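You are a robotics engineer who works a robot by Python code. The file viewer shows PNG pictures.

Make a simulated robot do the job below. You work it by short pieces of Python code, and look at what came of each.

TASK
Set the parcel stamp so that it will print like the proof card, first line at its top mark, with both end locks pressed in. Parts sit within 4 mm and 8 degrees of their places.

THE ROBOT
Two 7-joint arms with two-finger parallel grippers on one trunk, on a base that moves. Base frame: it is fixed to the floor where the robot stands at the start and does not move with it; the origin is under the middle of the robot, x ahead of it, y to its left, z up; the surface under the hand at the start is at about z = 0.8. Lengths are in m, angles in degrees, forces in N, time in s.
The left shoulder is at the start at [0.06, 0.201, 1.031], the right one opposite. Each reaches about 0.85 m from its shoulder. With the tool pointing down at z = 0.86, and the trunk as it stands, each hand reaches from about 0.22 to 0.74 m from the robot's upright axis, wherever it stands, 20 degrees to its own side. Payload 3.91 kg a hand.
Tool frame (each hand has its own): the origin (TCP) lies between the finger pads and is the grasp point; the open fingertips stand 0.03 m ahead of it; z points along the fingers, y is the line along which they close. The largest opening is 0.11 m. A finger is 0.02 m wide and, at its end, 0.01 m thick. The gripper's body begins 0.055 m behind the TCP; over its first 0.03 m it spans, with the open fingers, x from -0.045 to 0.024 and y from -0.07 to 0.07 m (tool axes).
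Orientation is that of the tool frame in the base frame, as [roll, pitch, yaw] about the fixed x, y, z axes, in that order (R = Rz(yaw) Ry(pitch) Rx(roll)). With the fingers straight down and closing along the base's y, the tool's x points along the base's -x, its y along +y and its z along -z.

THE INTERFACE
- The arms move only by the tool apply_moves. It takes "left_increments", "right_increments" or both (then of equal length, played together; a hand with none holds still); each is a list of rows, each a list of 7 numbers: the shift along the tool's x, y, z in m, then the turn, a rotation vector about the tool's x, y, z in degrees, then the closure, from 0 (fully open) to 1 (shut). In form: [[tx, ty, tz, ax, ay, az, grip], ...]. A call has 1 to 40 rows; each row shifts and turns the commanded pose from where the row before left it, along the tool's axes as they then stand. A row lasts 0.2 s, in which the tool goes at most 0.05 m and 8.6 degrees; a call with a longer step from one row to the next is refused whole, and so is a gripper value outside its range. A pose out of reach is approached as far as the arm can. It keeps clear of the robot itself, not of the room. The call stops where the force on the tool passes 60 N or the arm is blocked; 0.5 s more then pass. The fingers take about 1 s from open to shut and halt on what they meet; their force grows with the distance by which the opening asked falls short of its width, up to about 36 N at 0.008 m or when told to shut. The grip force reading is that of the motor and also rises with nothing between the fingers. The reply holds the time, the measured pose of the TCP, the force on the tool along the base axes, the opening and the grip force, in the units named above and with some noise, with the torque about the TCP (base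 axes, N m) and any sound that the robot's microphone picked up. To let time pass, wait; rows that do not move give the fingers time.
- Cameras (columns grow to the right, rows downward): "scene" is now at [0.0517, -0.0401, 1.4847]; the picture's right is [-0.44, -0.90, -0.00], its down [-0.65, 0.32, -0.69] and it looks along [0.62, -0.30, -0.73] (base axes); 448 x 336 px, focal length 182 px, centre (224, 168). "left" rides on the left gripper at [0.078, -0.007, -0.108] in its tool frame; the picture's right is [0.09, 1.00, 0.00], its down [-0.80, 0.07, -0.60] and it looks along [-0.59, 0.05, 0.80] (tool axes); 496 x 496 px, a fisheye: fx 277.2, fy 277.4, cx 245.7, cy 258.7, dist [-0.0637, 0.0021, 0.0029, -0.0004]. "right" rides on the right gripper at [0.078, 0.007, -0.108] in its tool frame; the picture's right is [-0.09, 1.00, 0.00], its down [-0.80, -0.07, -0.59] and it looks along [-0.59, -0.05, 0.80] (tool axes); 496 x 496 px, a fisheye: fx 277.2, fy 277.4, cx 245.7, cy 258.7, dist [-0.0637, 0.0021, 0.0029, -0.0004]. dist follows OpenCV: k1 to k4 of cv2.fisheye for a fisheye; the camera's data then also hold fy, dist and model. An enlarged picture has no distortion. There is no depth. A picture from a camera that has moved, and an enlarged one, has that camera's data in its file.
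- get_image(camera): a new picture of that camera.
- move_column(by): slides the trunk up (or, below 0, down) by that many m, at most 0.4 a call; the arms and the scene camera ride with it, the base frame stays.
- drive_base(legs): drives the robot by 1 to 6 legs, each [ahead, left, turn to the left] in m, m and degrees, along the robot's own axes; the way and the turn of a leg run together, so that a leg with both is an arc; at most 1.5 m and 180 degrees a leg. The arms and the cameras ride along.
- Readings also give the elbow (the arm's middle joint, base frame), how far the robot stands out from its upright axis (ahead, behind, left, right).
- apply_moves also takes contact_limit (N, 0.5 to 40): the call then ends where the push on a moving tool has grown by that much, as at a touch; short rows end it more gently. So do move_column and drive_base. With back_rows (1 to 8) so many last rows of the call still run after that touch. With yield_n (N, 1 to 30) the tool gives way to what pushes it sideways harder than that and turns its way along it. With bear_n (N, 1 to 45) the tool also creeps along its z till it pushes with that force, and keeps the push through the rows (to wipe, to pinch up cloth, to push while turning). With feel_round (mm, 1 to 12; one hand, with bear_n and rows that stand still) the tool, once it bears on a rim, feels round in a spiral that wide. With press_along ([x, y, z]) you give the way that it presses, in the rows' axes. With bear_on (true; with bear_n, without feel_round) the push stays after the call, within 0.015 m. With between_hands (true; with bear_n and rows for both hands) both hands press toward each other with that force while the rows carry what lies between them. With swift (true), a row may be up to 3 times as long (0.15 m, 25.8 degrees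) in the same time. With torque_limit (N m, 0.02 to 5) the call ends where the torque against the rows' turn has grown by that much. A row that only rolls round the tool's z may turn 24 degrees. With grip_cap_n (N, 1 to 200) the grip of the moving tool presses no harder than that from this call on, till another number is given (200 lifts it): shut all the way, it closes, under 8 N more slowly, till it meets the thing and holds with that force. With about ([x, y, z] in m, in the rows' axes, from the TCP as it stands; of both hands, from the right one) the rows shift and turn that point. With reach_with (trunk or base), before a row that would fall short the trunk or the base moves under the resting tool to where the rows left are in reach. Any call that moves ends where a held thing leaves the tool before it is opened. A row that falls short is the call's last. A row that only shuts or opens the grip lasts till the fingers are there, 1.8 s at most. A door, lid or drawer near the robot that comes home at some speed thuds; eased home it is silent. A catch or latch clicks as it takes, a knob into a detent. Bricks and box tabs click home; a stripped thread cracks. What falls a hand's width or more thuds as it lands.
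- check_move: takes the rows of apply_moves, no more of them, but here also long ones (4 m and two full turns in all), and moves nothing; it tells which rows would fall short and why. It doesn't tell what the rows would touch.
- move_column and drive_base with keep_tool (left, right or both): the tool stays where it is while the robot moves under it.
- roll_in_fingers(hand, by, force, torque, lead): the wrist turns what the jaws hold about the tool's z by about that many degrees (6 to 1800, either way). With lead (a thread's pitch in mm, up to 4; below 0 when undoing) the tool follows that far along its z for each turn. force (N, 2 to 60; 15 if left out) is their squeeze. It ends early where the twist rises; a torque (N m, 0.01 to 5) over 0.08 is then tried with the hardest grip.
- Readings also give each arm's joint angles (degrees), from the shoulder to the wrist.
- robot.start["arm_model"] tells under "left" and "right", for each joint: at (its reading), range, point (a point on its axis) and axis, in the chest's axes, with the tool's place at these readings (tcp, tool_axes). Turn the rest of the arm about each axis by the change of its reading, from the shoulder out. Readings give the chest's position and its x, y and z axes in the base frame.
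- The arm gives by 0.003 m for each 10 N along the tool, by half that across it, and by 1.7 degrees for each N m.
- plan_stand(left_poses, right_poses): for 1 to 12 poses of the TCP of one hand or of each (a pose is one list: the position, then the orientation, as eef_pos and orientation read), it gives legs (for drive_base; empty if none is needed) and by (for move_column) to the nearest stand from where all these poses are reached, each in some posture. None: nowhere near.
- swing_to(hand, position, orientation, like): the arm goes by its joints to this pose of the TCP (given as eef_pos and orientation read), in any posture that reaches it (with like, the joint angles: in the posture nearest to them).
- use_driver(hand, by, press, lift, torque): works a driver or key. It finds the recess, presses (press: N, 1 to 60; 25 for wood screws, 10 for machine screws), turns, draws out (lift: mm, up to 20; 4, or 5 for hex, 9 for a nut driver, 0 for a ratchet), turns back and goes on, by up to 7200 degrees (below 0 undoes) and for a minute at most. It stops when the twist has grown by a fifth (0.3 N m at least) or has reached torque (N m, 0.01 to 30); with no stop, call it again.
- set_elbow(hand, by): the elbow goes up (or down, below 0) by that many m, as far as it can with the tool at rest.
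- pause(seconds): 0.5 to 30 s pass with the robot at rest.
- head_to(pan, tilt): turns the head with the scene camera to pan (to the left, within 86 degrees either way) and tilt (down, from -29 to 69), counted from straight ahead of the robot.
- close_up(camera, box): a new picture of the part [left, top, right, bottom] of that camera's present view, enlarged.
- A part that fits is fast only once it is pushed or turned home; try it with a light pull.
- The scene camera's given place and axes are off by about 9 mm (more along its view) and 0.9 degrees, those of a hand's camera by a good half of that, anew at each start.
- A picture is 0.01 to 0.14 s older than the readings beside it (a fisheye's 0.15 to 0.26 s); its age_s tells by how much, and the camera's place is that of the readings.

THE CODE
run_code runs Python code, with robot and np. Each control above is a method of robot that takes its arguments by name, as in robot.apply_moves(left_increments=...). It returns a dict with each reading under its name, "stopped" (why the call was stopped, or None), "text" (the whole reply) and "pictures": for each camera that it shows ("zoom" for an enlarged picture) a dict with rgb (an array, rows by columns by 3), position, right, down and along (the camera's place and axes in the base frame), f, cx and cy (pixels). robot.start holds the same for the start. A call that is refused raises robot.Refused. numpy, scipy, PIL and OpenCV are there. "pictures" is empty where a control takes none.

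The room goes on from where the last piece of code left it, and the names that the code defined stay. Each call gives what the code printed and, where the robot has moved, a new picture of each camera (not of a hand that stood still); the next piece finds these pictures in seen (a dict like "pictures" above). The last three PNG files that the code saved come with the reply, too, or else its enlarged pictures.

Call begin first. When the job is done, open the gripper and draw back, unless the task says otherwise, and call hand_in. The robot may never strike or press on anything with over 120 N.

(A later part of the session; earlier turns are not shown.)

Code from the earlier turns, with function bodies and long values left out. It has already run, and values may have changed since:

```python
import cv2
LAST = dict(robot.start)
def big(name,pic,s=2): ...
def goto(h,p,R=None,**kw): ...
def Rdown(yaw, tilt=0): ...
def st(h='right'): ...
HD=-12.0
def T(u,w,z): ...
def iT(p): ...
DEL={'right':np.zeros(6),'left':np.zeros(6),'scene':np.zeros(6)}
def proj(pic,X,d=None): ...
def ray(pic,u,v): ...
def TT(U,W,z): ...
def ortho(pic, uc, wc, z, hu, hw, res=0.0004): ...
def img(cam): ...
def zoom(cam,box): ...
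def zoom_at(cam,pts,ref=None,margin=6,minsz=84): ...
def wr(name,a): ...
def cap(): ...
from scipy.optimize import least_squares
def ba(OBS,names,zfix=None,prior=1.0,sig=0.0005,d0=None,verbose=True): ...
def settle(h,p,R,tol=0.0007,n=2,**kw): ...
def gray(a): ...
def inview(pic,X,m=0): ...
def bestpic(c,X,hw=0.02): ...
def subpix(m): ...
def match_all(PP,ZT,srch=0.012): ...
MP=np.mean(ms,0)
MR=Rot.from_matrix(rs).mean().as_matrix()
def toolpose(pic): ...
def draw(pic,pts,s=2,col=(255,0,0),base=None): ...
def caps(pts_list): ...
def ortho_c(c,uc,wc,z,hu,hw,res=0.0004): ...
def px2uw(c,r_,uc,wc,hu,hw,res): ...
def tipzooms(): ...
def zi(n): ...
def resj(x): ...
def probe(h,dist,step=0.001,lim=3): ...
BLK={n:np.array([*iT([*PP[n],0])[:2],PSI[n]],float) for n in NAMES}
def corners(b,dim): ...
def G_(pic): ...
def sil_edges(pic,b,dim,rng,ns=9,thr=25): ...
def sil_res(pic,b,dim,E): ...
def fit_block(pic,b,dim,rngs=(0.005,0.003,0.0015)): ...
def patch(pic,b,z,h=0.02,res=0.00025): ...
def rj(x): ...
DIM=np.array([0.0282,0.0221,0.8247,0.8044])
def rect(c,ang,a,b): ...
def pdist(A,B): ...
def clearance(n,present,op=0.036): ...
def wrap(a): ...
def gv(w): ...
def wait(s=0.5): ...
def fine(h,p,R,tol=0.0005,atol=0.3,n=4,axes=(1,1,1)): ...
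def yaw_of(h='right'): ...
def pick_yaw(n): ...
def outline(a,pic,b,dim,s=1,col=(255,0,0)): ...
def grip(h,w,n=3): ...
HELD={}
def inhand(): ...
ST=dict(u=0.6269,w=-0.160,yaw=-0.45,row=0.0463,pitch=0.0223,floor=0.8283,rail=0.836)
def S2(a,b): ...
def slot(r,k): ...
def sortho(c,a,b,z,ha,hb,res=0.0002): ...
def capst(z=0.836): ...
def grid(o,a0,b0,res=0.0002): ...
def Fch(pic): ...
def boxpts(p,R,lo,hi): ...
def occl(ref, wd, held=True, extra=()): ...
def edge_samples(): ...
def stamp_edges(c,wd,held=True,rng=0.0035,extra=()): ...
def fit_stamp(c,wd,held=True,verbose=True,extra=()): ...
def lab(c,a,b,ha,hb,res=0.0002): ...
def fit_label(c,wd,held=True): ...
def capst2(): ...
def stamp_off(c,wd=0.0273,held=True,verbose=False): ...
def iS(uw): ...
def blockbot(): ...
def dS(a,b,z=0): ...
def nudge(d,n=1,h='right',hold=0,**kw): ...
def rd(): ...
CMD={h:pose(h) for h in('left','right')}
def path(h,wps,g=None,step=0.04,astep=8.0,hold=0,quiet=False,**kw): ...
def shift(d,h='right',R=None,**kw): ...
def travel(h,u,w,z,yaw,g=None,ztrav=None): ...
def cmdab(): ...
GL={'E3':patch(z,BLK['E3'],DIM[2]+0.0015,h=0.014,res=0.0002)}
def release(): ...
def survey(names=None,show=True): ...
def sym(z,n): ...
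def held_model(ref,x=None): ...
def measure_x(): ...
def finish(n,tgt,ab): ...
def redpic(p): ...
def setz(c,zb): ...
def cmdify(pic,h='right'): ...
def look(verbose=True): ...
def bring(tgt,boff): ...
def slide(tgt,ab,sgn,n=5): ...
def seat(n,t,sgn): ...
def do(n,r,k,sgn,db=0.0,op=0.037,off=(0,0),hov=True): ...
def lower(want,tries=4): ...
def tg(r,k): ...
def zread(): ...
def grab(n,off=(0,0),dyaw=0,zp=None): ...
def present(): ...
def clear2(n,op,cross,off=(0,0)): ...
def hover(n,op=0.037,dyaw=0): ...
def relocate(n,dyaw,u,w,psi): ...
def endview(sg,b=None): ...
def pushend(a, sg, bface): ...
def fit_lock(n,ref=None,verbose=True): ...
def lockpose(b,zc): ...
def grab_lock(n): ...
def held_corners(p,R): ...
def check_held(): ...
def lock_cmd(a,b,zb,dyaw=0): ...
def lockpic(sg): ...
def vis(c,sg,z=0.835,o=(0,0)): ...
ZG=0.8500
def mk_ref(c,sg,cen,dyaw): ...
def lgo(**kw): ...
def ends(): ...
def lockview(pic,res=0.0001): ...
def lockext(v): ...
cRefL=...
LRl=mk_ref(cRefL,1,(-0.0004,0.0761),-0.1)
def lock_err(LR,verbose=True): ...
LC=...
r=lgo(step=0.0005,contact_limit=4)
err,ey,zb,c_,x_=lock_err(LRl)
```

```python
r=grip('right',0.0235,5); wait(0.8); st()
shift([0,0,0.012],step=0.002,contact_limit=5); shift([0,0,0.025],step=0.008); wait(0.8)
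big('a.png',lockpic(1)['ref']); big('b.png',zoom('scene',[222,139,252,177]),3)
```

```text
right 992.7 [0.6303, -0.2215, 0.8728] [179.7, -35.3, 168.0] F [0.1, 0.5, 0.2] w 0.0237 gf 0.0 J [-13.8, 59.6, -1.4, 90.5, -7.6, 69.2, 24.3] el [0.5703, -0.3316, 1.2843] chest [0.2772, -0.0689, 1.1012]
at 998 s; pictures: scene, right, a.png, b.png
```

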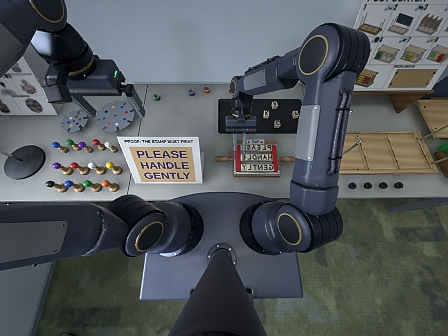

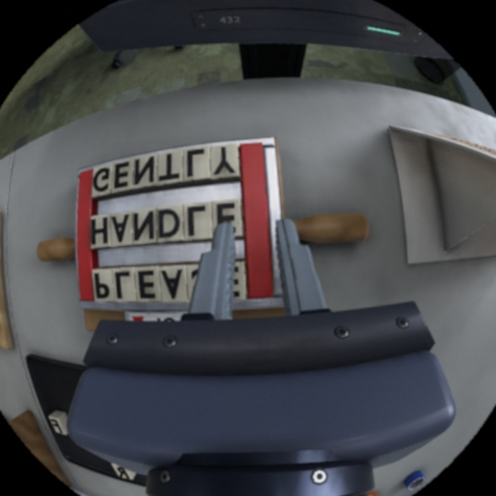

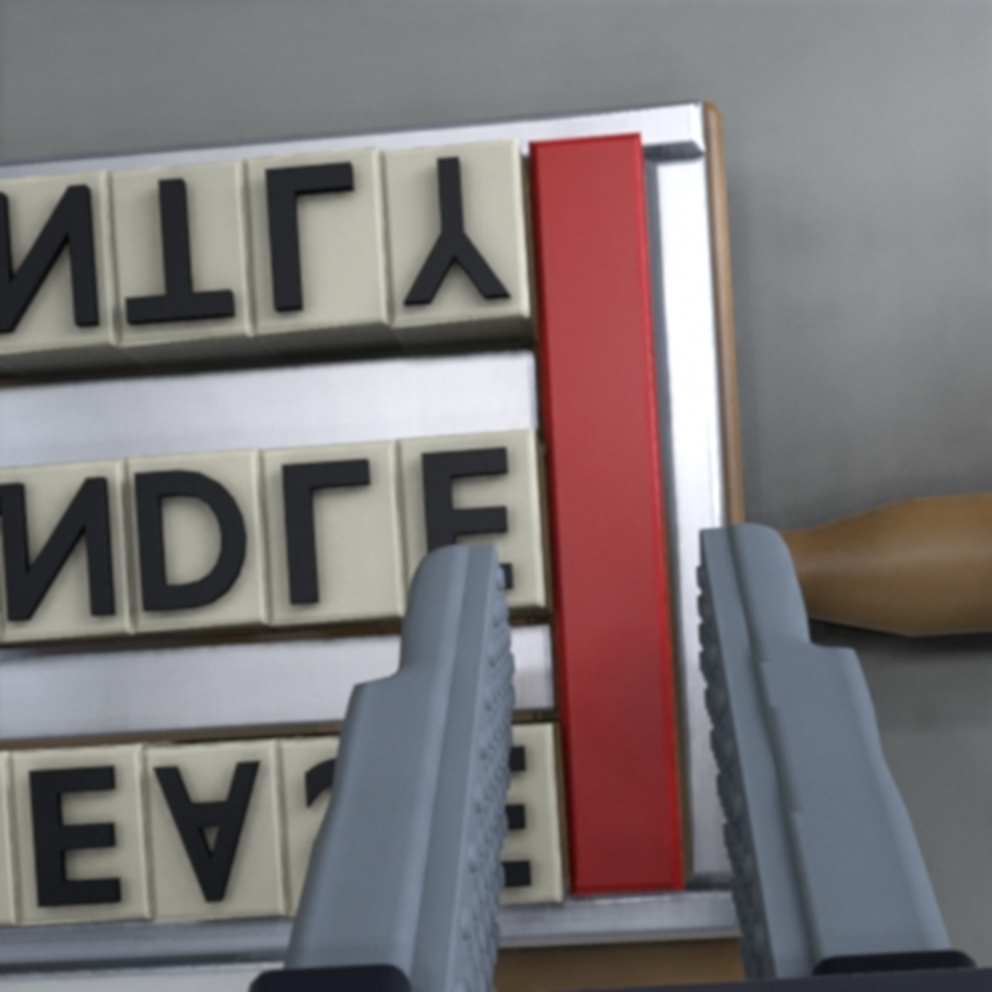

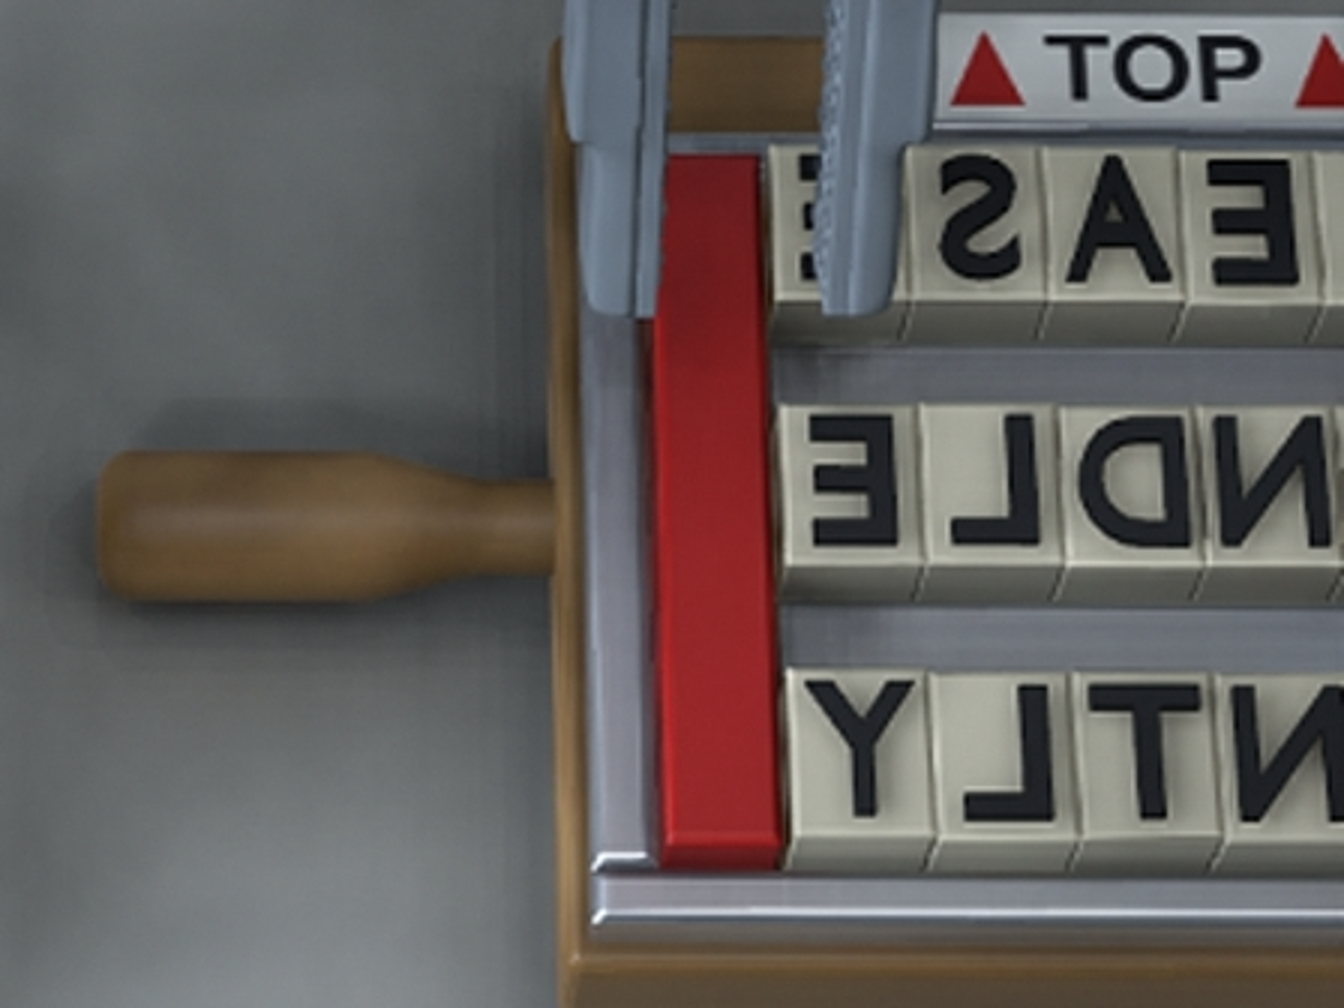

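```python
def extra(r):
    keys=('time_s','left_','right_','trunk','robot x','stands','chest','head pan','right joints','left joints')
    return [l for l in r['text'].split('\n') if not l.startswith(keys)]
def press(a,sg,F=20):
    R=Rdown(HD+ST['yaw']); uw=S2(a,sg*0.0805); q=iT(CMD['right'][0])
    path('right',[(T(q[0],q[1],max(q[2],0.895)),None,0.01),(T(uw[0],uw[1],max(q[2],0.895)),R,0.02),(T(uw[0],uw[1],0.886),R,0.005)],g=gv(0),astep=6,hold=3); wait(0.6)
    HELD.update(x=0.0,dz=0.03); ab,zb,c_,o=look(); want=np.array([a,sg*0.0805])
    if np.abs(want-ab).max()<0.004: shift(dS(*(0.8*(want-ab))))
    r=shift([0,0,-0.016],step=0.001,contact_limit=4,quiet=True); print('touch',extra(r)); wait(0.8); z0=zread()-0.03
    print('  tip z %.4f'%z0,LAST['right_mean force']); z_c=CMD['right'][0][2]
    for i in range(10):
        r=shift([0,0,-0.001],hold=3); f=r.get('right_mean force') or r['right_force']
        print('  cmd %.1f tip z %.4f'%((CMD['right'][0][2]-z_c)*1000,zread()-0.03),f,extra(r))
        if f[2]>F: break
    pic=zoom('scene',[222,139,292,177])
    goto('right',np.r_[CMD['right'][0][:2],0.895],None,step=0.004); return pic
q=iT(CMD['right'][0]); goto('right',T(q[0],q[1],0.925),None,step=0.01)
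big('b.png',press(0,1),3); st()
```

```text
a,b [-1.08 82.57] cmd [-0.  80.5] z 0.8573 cmd 0.8560 edges [ 0.31 -0.78] (n=21, yaw -0.00) label None (0) F [0.47, -0.24, 0.0]
touch ['heard: snap', "stopped in row 13 (right hand): the force on the tool changed by as much as was asked; the commanded pose now lies on the row's line, as far along as the tool got"]
  tip z 0.8478 [0.68, -1.81, 1.96]
  cmd -1.0 tip z 0.8478 [0.2, -2.12, 4.39] []
  cmd -2.0 tip z 0.8477 [-0.29, -2.1, 8.37] []
  cmd -3.0 tip z 0.8478 [-0.65, -2.44, 11.01] []
  cmd -4.0 tip z 0.8478 [-0.95, -3.27, 13.67] []
  cmd -5.0 tip z 0.8477 [-0.79, -1.02, 16.34] []
  cmd -6.0 tip z 0.8477 [-0.99, -1.65, 19.24] []
  cmd -7.0 tip z 0.8477 [-0.91, -1.24, 19.08] []
  cmd -8.0 tip z 0.8477 [-1.42, -3.09, 22.05] []
right 1017.3 [0.5986, -0.2081, 0.8947] [179.9, -0.2, 167.4] F [0.5, -0.3, 0.0] w 0.0001 gf 0.0 J [-33.4, 42.0, -11.7, 122.3, -23.3, 26.7, 46.5] el [0.4793, -0.2887, 1.3791] chest [0.2762, -0.0679, 1.0997]
at 1017 s; pictures: scene, right, b.png
```

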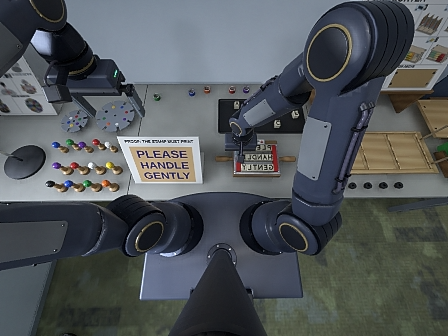

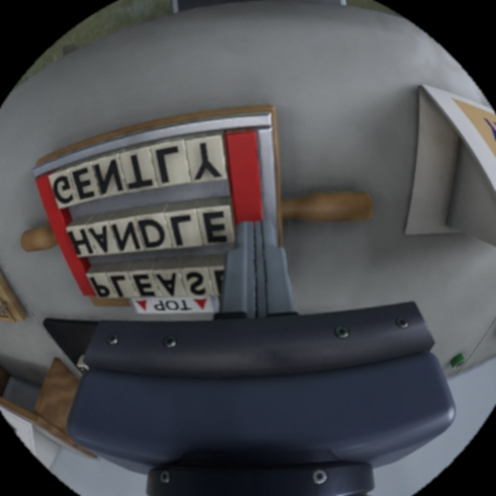

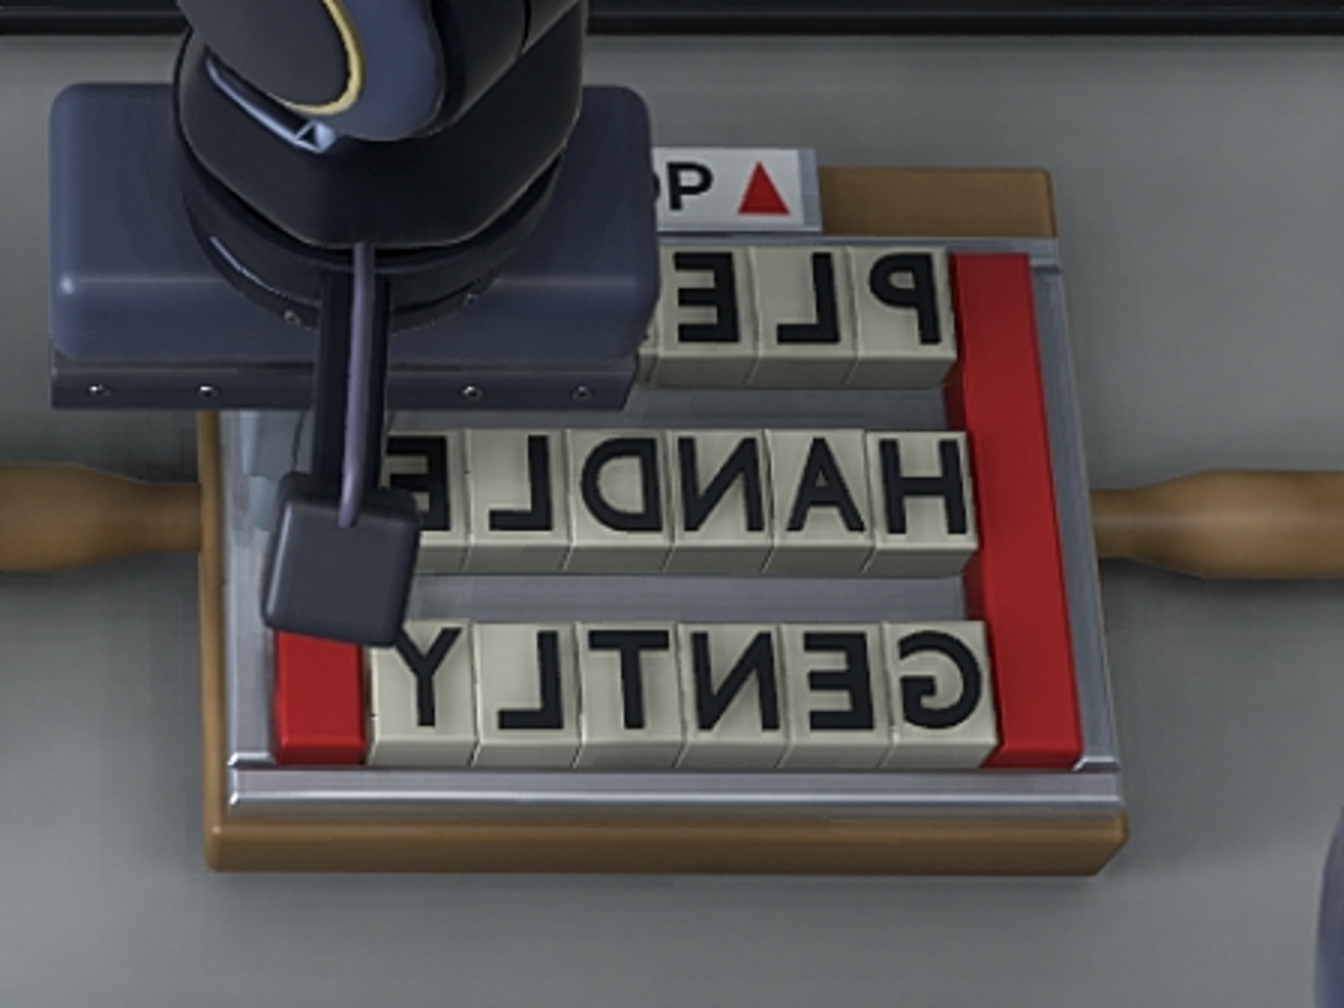

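```python
big('b.png',press(0,-1,F=18),3); st()
```

```text
a,b [ -1.7  -79.29] cmd [  0.  -80.5] z 0.8552 cmd 0.8560 edges [ 0.   -0.55] (n=19, yaw -0.00) label None (0) F [-0.03, 0.06, -0.01]
touch ['heard: snap', "stopped in row 10 (right hand): the force on the tool changed by as much as was asked; the commanded pose now lies on the row's line, as far along as the tool got"]
  tip z 0.8480 [0.67, -0.81, 0.91]
  cmd -1.0 tip z 0.8480 [-0.01, -0.96, 4.41] []
  cmd -2.0 tip z 0.8480 [0.17, -0.71, 7.34] []
  cmd -3.0 tip z 0.8480 [0.24, -1.51, 11.08] []
  cmd -4.0 tip z 0.8473 [1.2, 0.41, 13.43] []
  cmd -5.0 tip z 0.8474 [-0.58, -1.23, 13.76] []
  cmd -6.0 tip z 0.8473 [-0.69, 0.24, 19.55] []
right 1032.3 [0.5638, -0.3654, 0.8943] [179.8, -0.1, 167.2] F [-0.2, 0.8, -0.1] w 0.0001 gf 0.0 J [-8.7, 29.7, -16.4, 128.0, -29.6, 24.4, 22.4] el [0.4343, -0.389, 1.3856] chest [0.2766, -0.0695, 1.0999]
at 1032 s; pictures: scene, right, b.png
```

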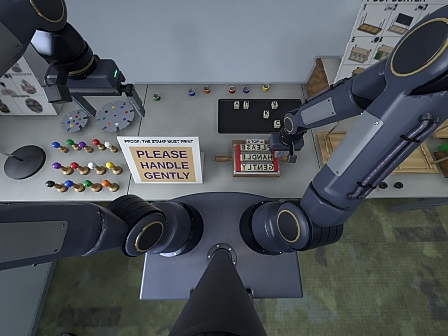

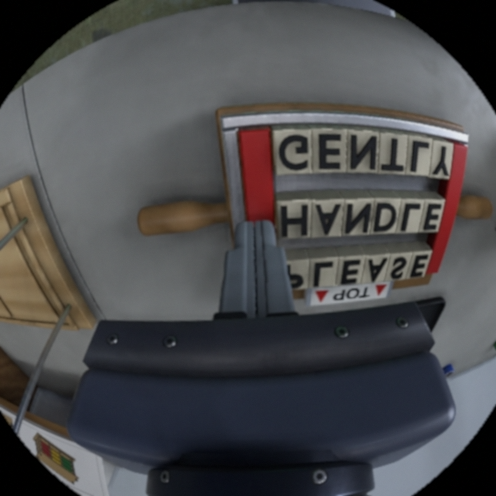

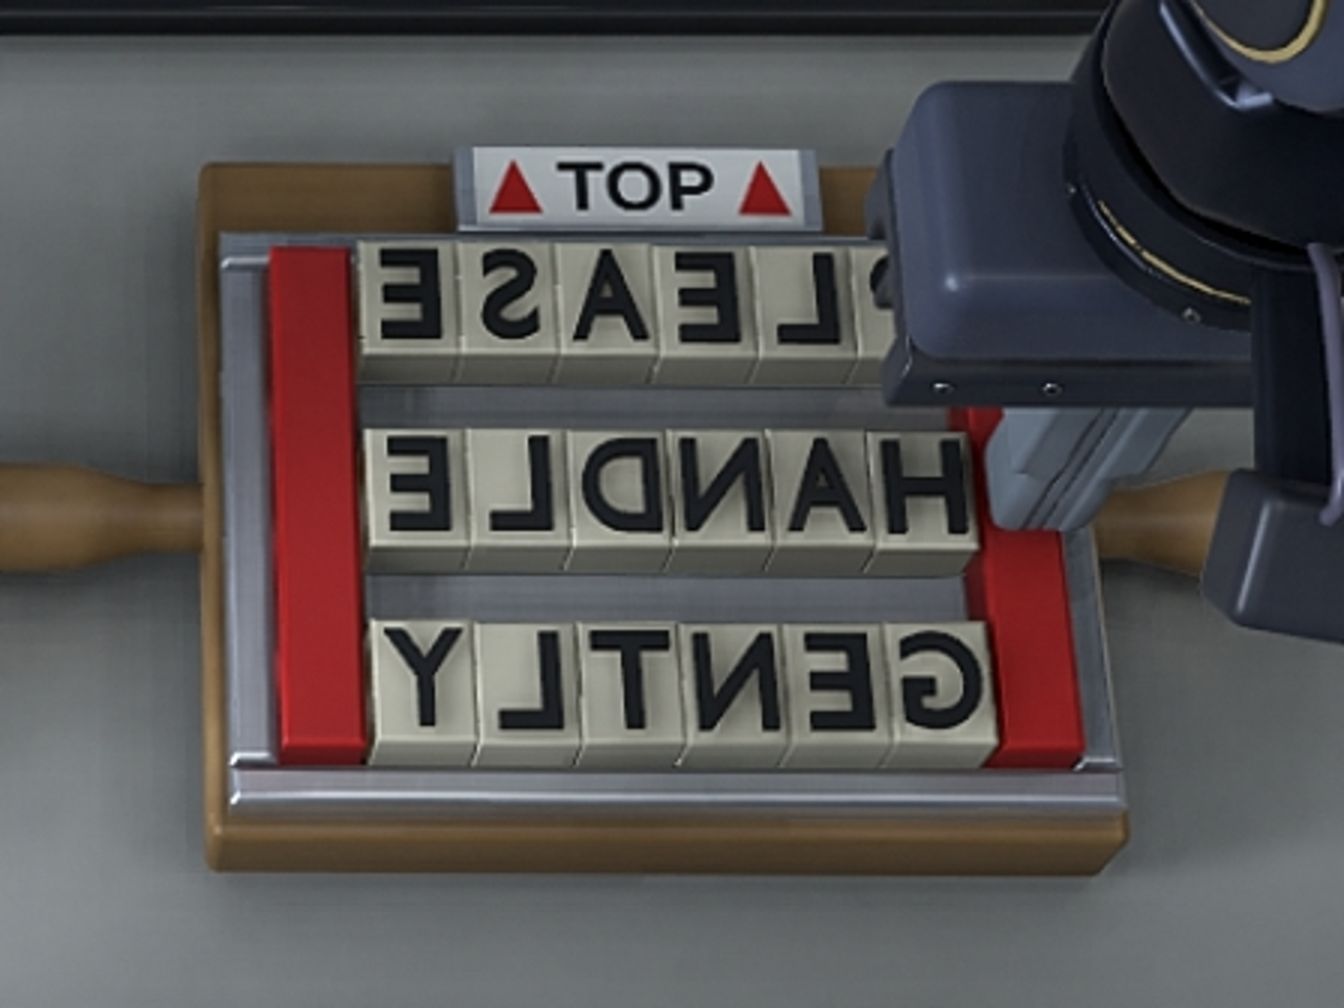

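```python
R=Rdown(HD+ST['yaw'],15); cam=T(*S2(-0.005,0),1.09); p=cam-R@(MP+MR@DEL['right'][:3]); q=CMD['right'][0]
path('right',[(np.r_[q[:2],0.94],None,0.01)]); path('right',[(p,R,0.02)],g=0,hold=6); wait(1.0); st()
ref=img('right'); zf=zoom_at('right',[T(*S2(a,b),0.845) for a in(-.075,.095) for b in(-.1,.1)],ref,margin=2)
cF=dict(ref=ref,zs=[zf]); L=fit_label(cF,0.11,False); o=np.array([np.median(L[:,2])+0.0004,np.median(L[:,3])]) if len(L) else np.zeros(2); print('label',L*1000)
LAY=[['P','L3','E1','A1','S','E3'],['H','A2','N2','D','L1','E2'],['G','E4','N1','T','L2','Y']]
for r_,row in enumerate(LAY):
    s=''
    for k,n in enumerate(row):
        a,b=(1-r_)*ST['row']+o[0],(k-2.5)*0.0222+o[1]; best=None
        S_=gray(sortho(cF,a,b,0.8501,0.0164,0.0136))
        for ang in range(-6,7):
            t=cv2.warpAffine(gray(GL[n]),cv2.getRotationMatrix2D((70,70),ang,1),(140,140),borderMode=cv2.BORDER_REPLICATE)[8:-7,22:-21]
            m=subpix(cv2.matchTemplate(S_,t,cv2.TM_CCOEFF_NORMED))
            if best is None or m[0]>best[0][0]: best=(m,ang)
        (mx,cc,rr),ang=best; s+='%s(%+.1f,%+.1f,%+d deg,%.2f) '%(n[0],4-rr*0.2,4-cc*0.2,ang,mx)
    print(s)
im=sortho(cF,0.01+o[0],o[1],0.8486,0.09,0.105,0.0003); wr('a.png',np.hstack([im,im[:,::-1]]))
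# spares
ref=img('right')
```

```text
right 1036.9 [0.6278, -0.2982, 0.9581] [179.9, -15.3, 167.2] F [0.2, 0.6, -0.2] w 0.1101 gf 0.1 J [-15.0, 35.1, -6.7, 105.6, -14.7, 59.1, 22.0] el [0.4638, -0.3637, 1.3794] chest [0.2764, -0.0704, 1.0995]
label [[ 81.2     29.      -0.7309   0.016 ]
 [ 81.2    -29.      -0.9944   0.3294]
 [ 81.2     10.5     -0.8328   0.0346]
 [ 81.2     -9.5     -0.8833   0.1499]]
P(-0.1,+0.0,+1 deg,0.90) L(-0.1,-0.2,-1 deg,0.94) E(-0.3,-0.3,-1 deg,0.89) A(+0.6,-0.4,-1 deg,0.93) S(+0.4,-0.3,-1 deg,0.93) E(+0.4,-0.3,+1 deg,0.93) 
H(+0.2,+0.3,+1 deg,0.89) A(+0.3,+0.1,-1 deg,0.92) N(+0.5,-0.4,-1 deg,0.88) D(-0.2,-0.8,+1 deg,0.84) L(+0.7,-0.6,-1 deg,0.93) E(+0.4,-0.3,+1 deg,0.92) 
G(+0.4,+0.4,-1 deg,0.92) E(+0.4,+0.2,+1 deg,0.92) N(-0.2,+0.2,+1 deg,0.89) T(+0.6,-0.2,+1 deg,0.94) L(-0.1,-0.3,-1 deg,0.93) Y(+0.6,-0.2,+1 deg,0.95)
at 1037 s; pictures: scene, right, a.png
```

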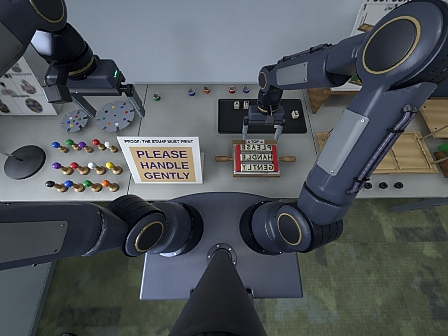

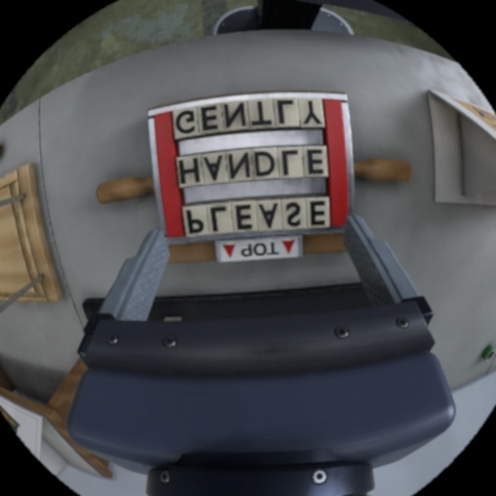

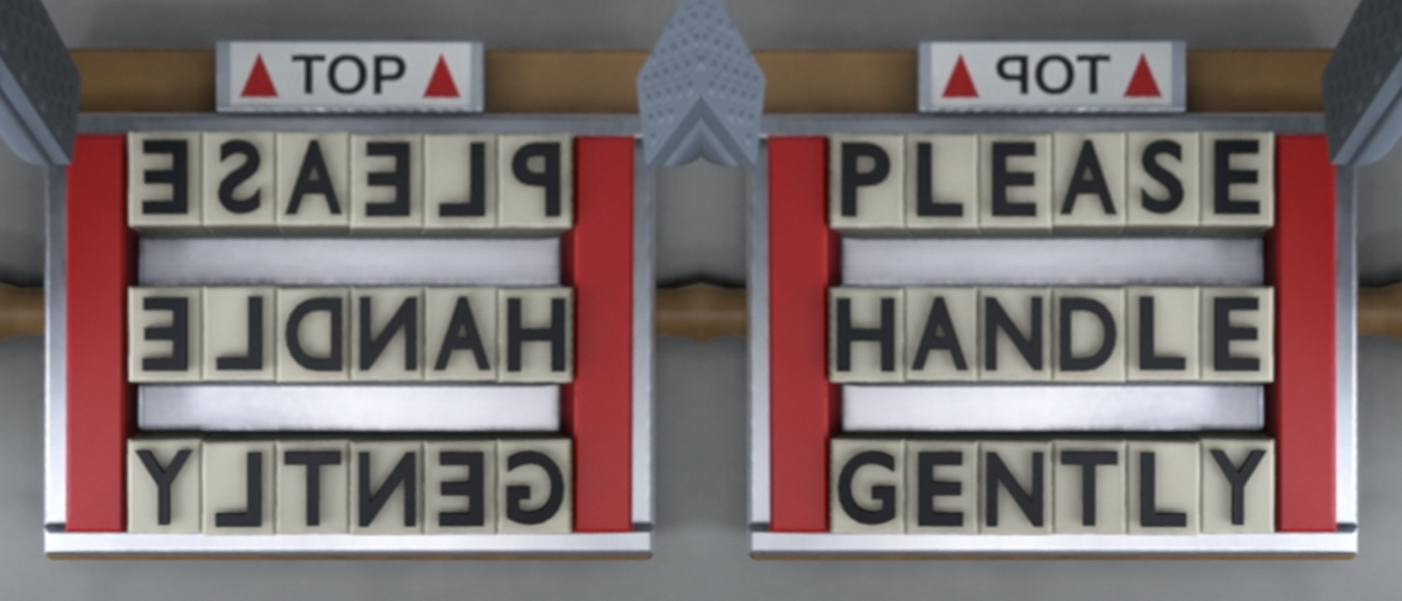

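```python
q=iT(CMD['right'][0]); path('right',[(T(q[0],q[1],1.05),None,0.02),(T(0.66,-0.26,1.19),Rdown(HD),0.03)],hold=2); wait(2.0); st()
ref=img('right'); z=zoom_at('right',[T(u,w,0.82) for u in(0.77,0.97) for w in(-0.42,0.0)],ref,margin=3)
for m in 'CFKRUV':
    b2,e_,k=fit_block(z,BLK[m],DIM,rngs=(0.005,0.003,0.002)); print(m,((b2-BLK[m])*[1000,1000,1]).round(1),k,end='; ')
big('a.png',zoom('scene',[100,70,340,200]),3)
```

```text
right 1041.6 [0.5922, -0.3902, 1.1887] [179.7, -0.3, 168.1] F [-0.2, 0.1, 0.0] w 0.1101 gf 0.0 J [-16.8, 2.4, -6.8, 95.9, -19.2, 85.8, 11.9] el [0.2784, -0.3956, 1.4187] chest [0.2759, -0.0706, 1.0995]
C [0.9 1.7 1.4] 40; F [0.6 1.9 0.8] 51; K [0.9 2.  0. ] 37; R [0.5 1.6 1.6] 40; U [ 0.8  2.1 -0.5] 34; V [0.4 2.1 1.6] 36;
at 1042 s; pictures: scene, right, a.png
```

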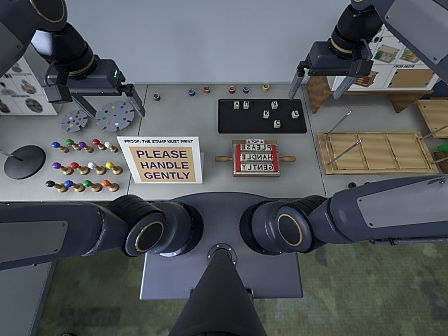

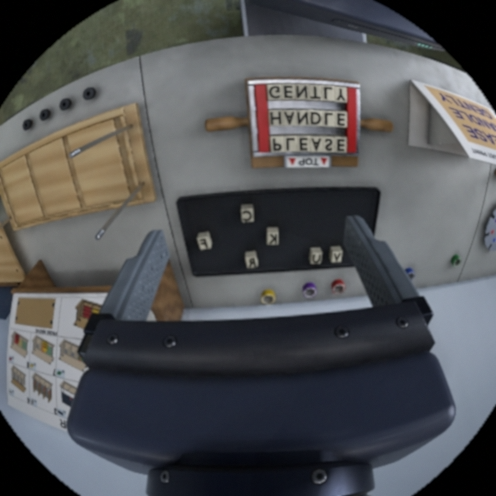

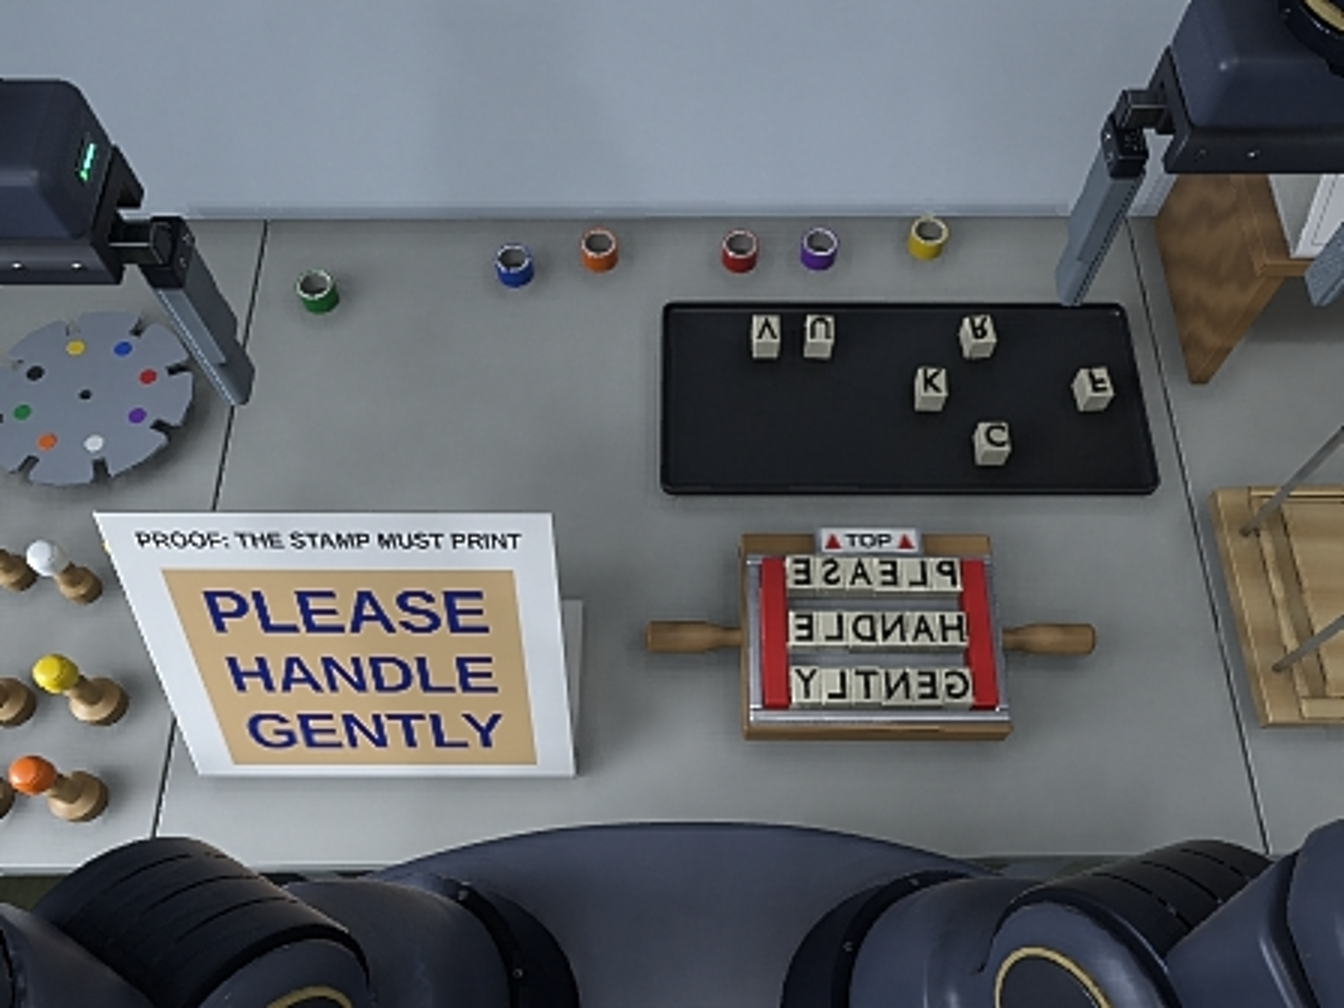

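Request:
hand_in()

```text
Handed in.
```

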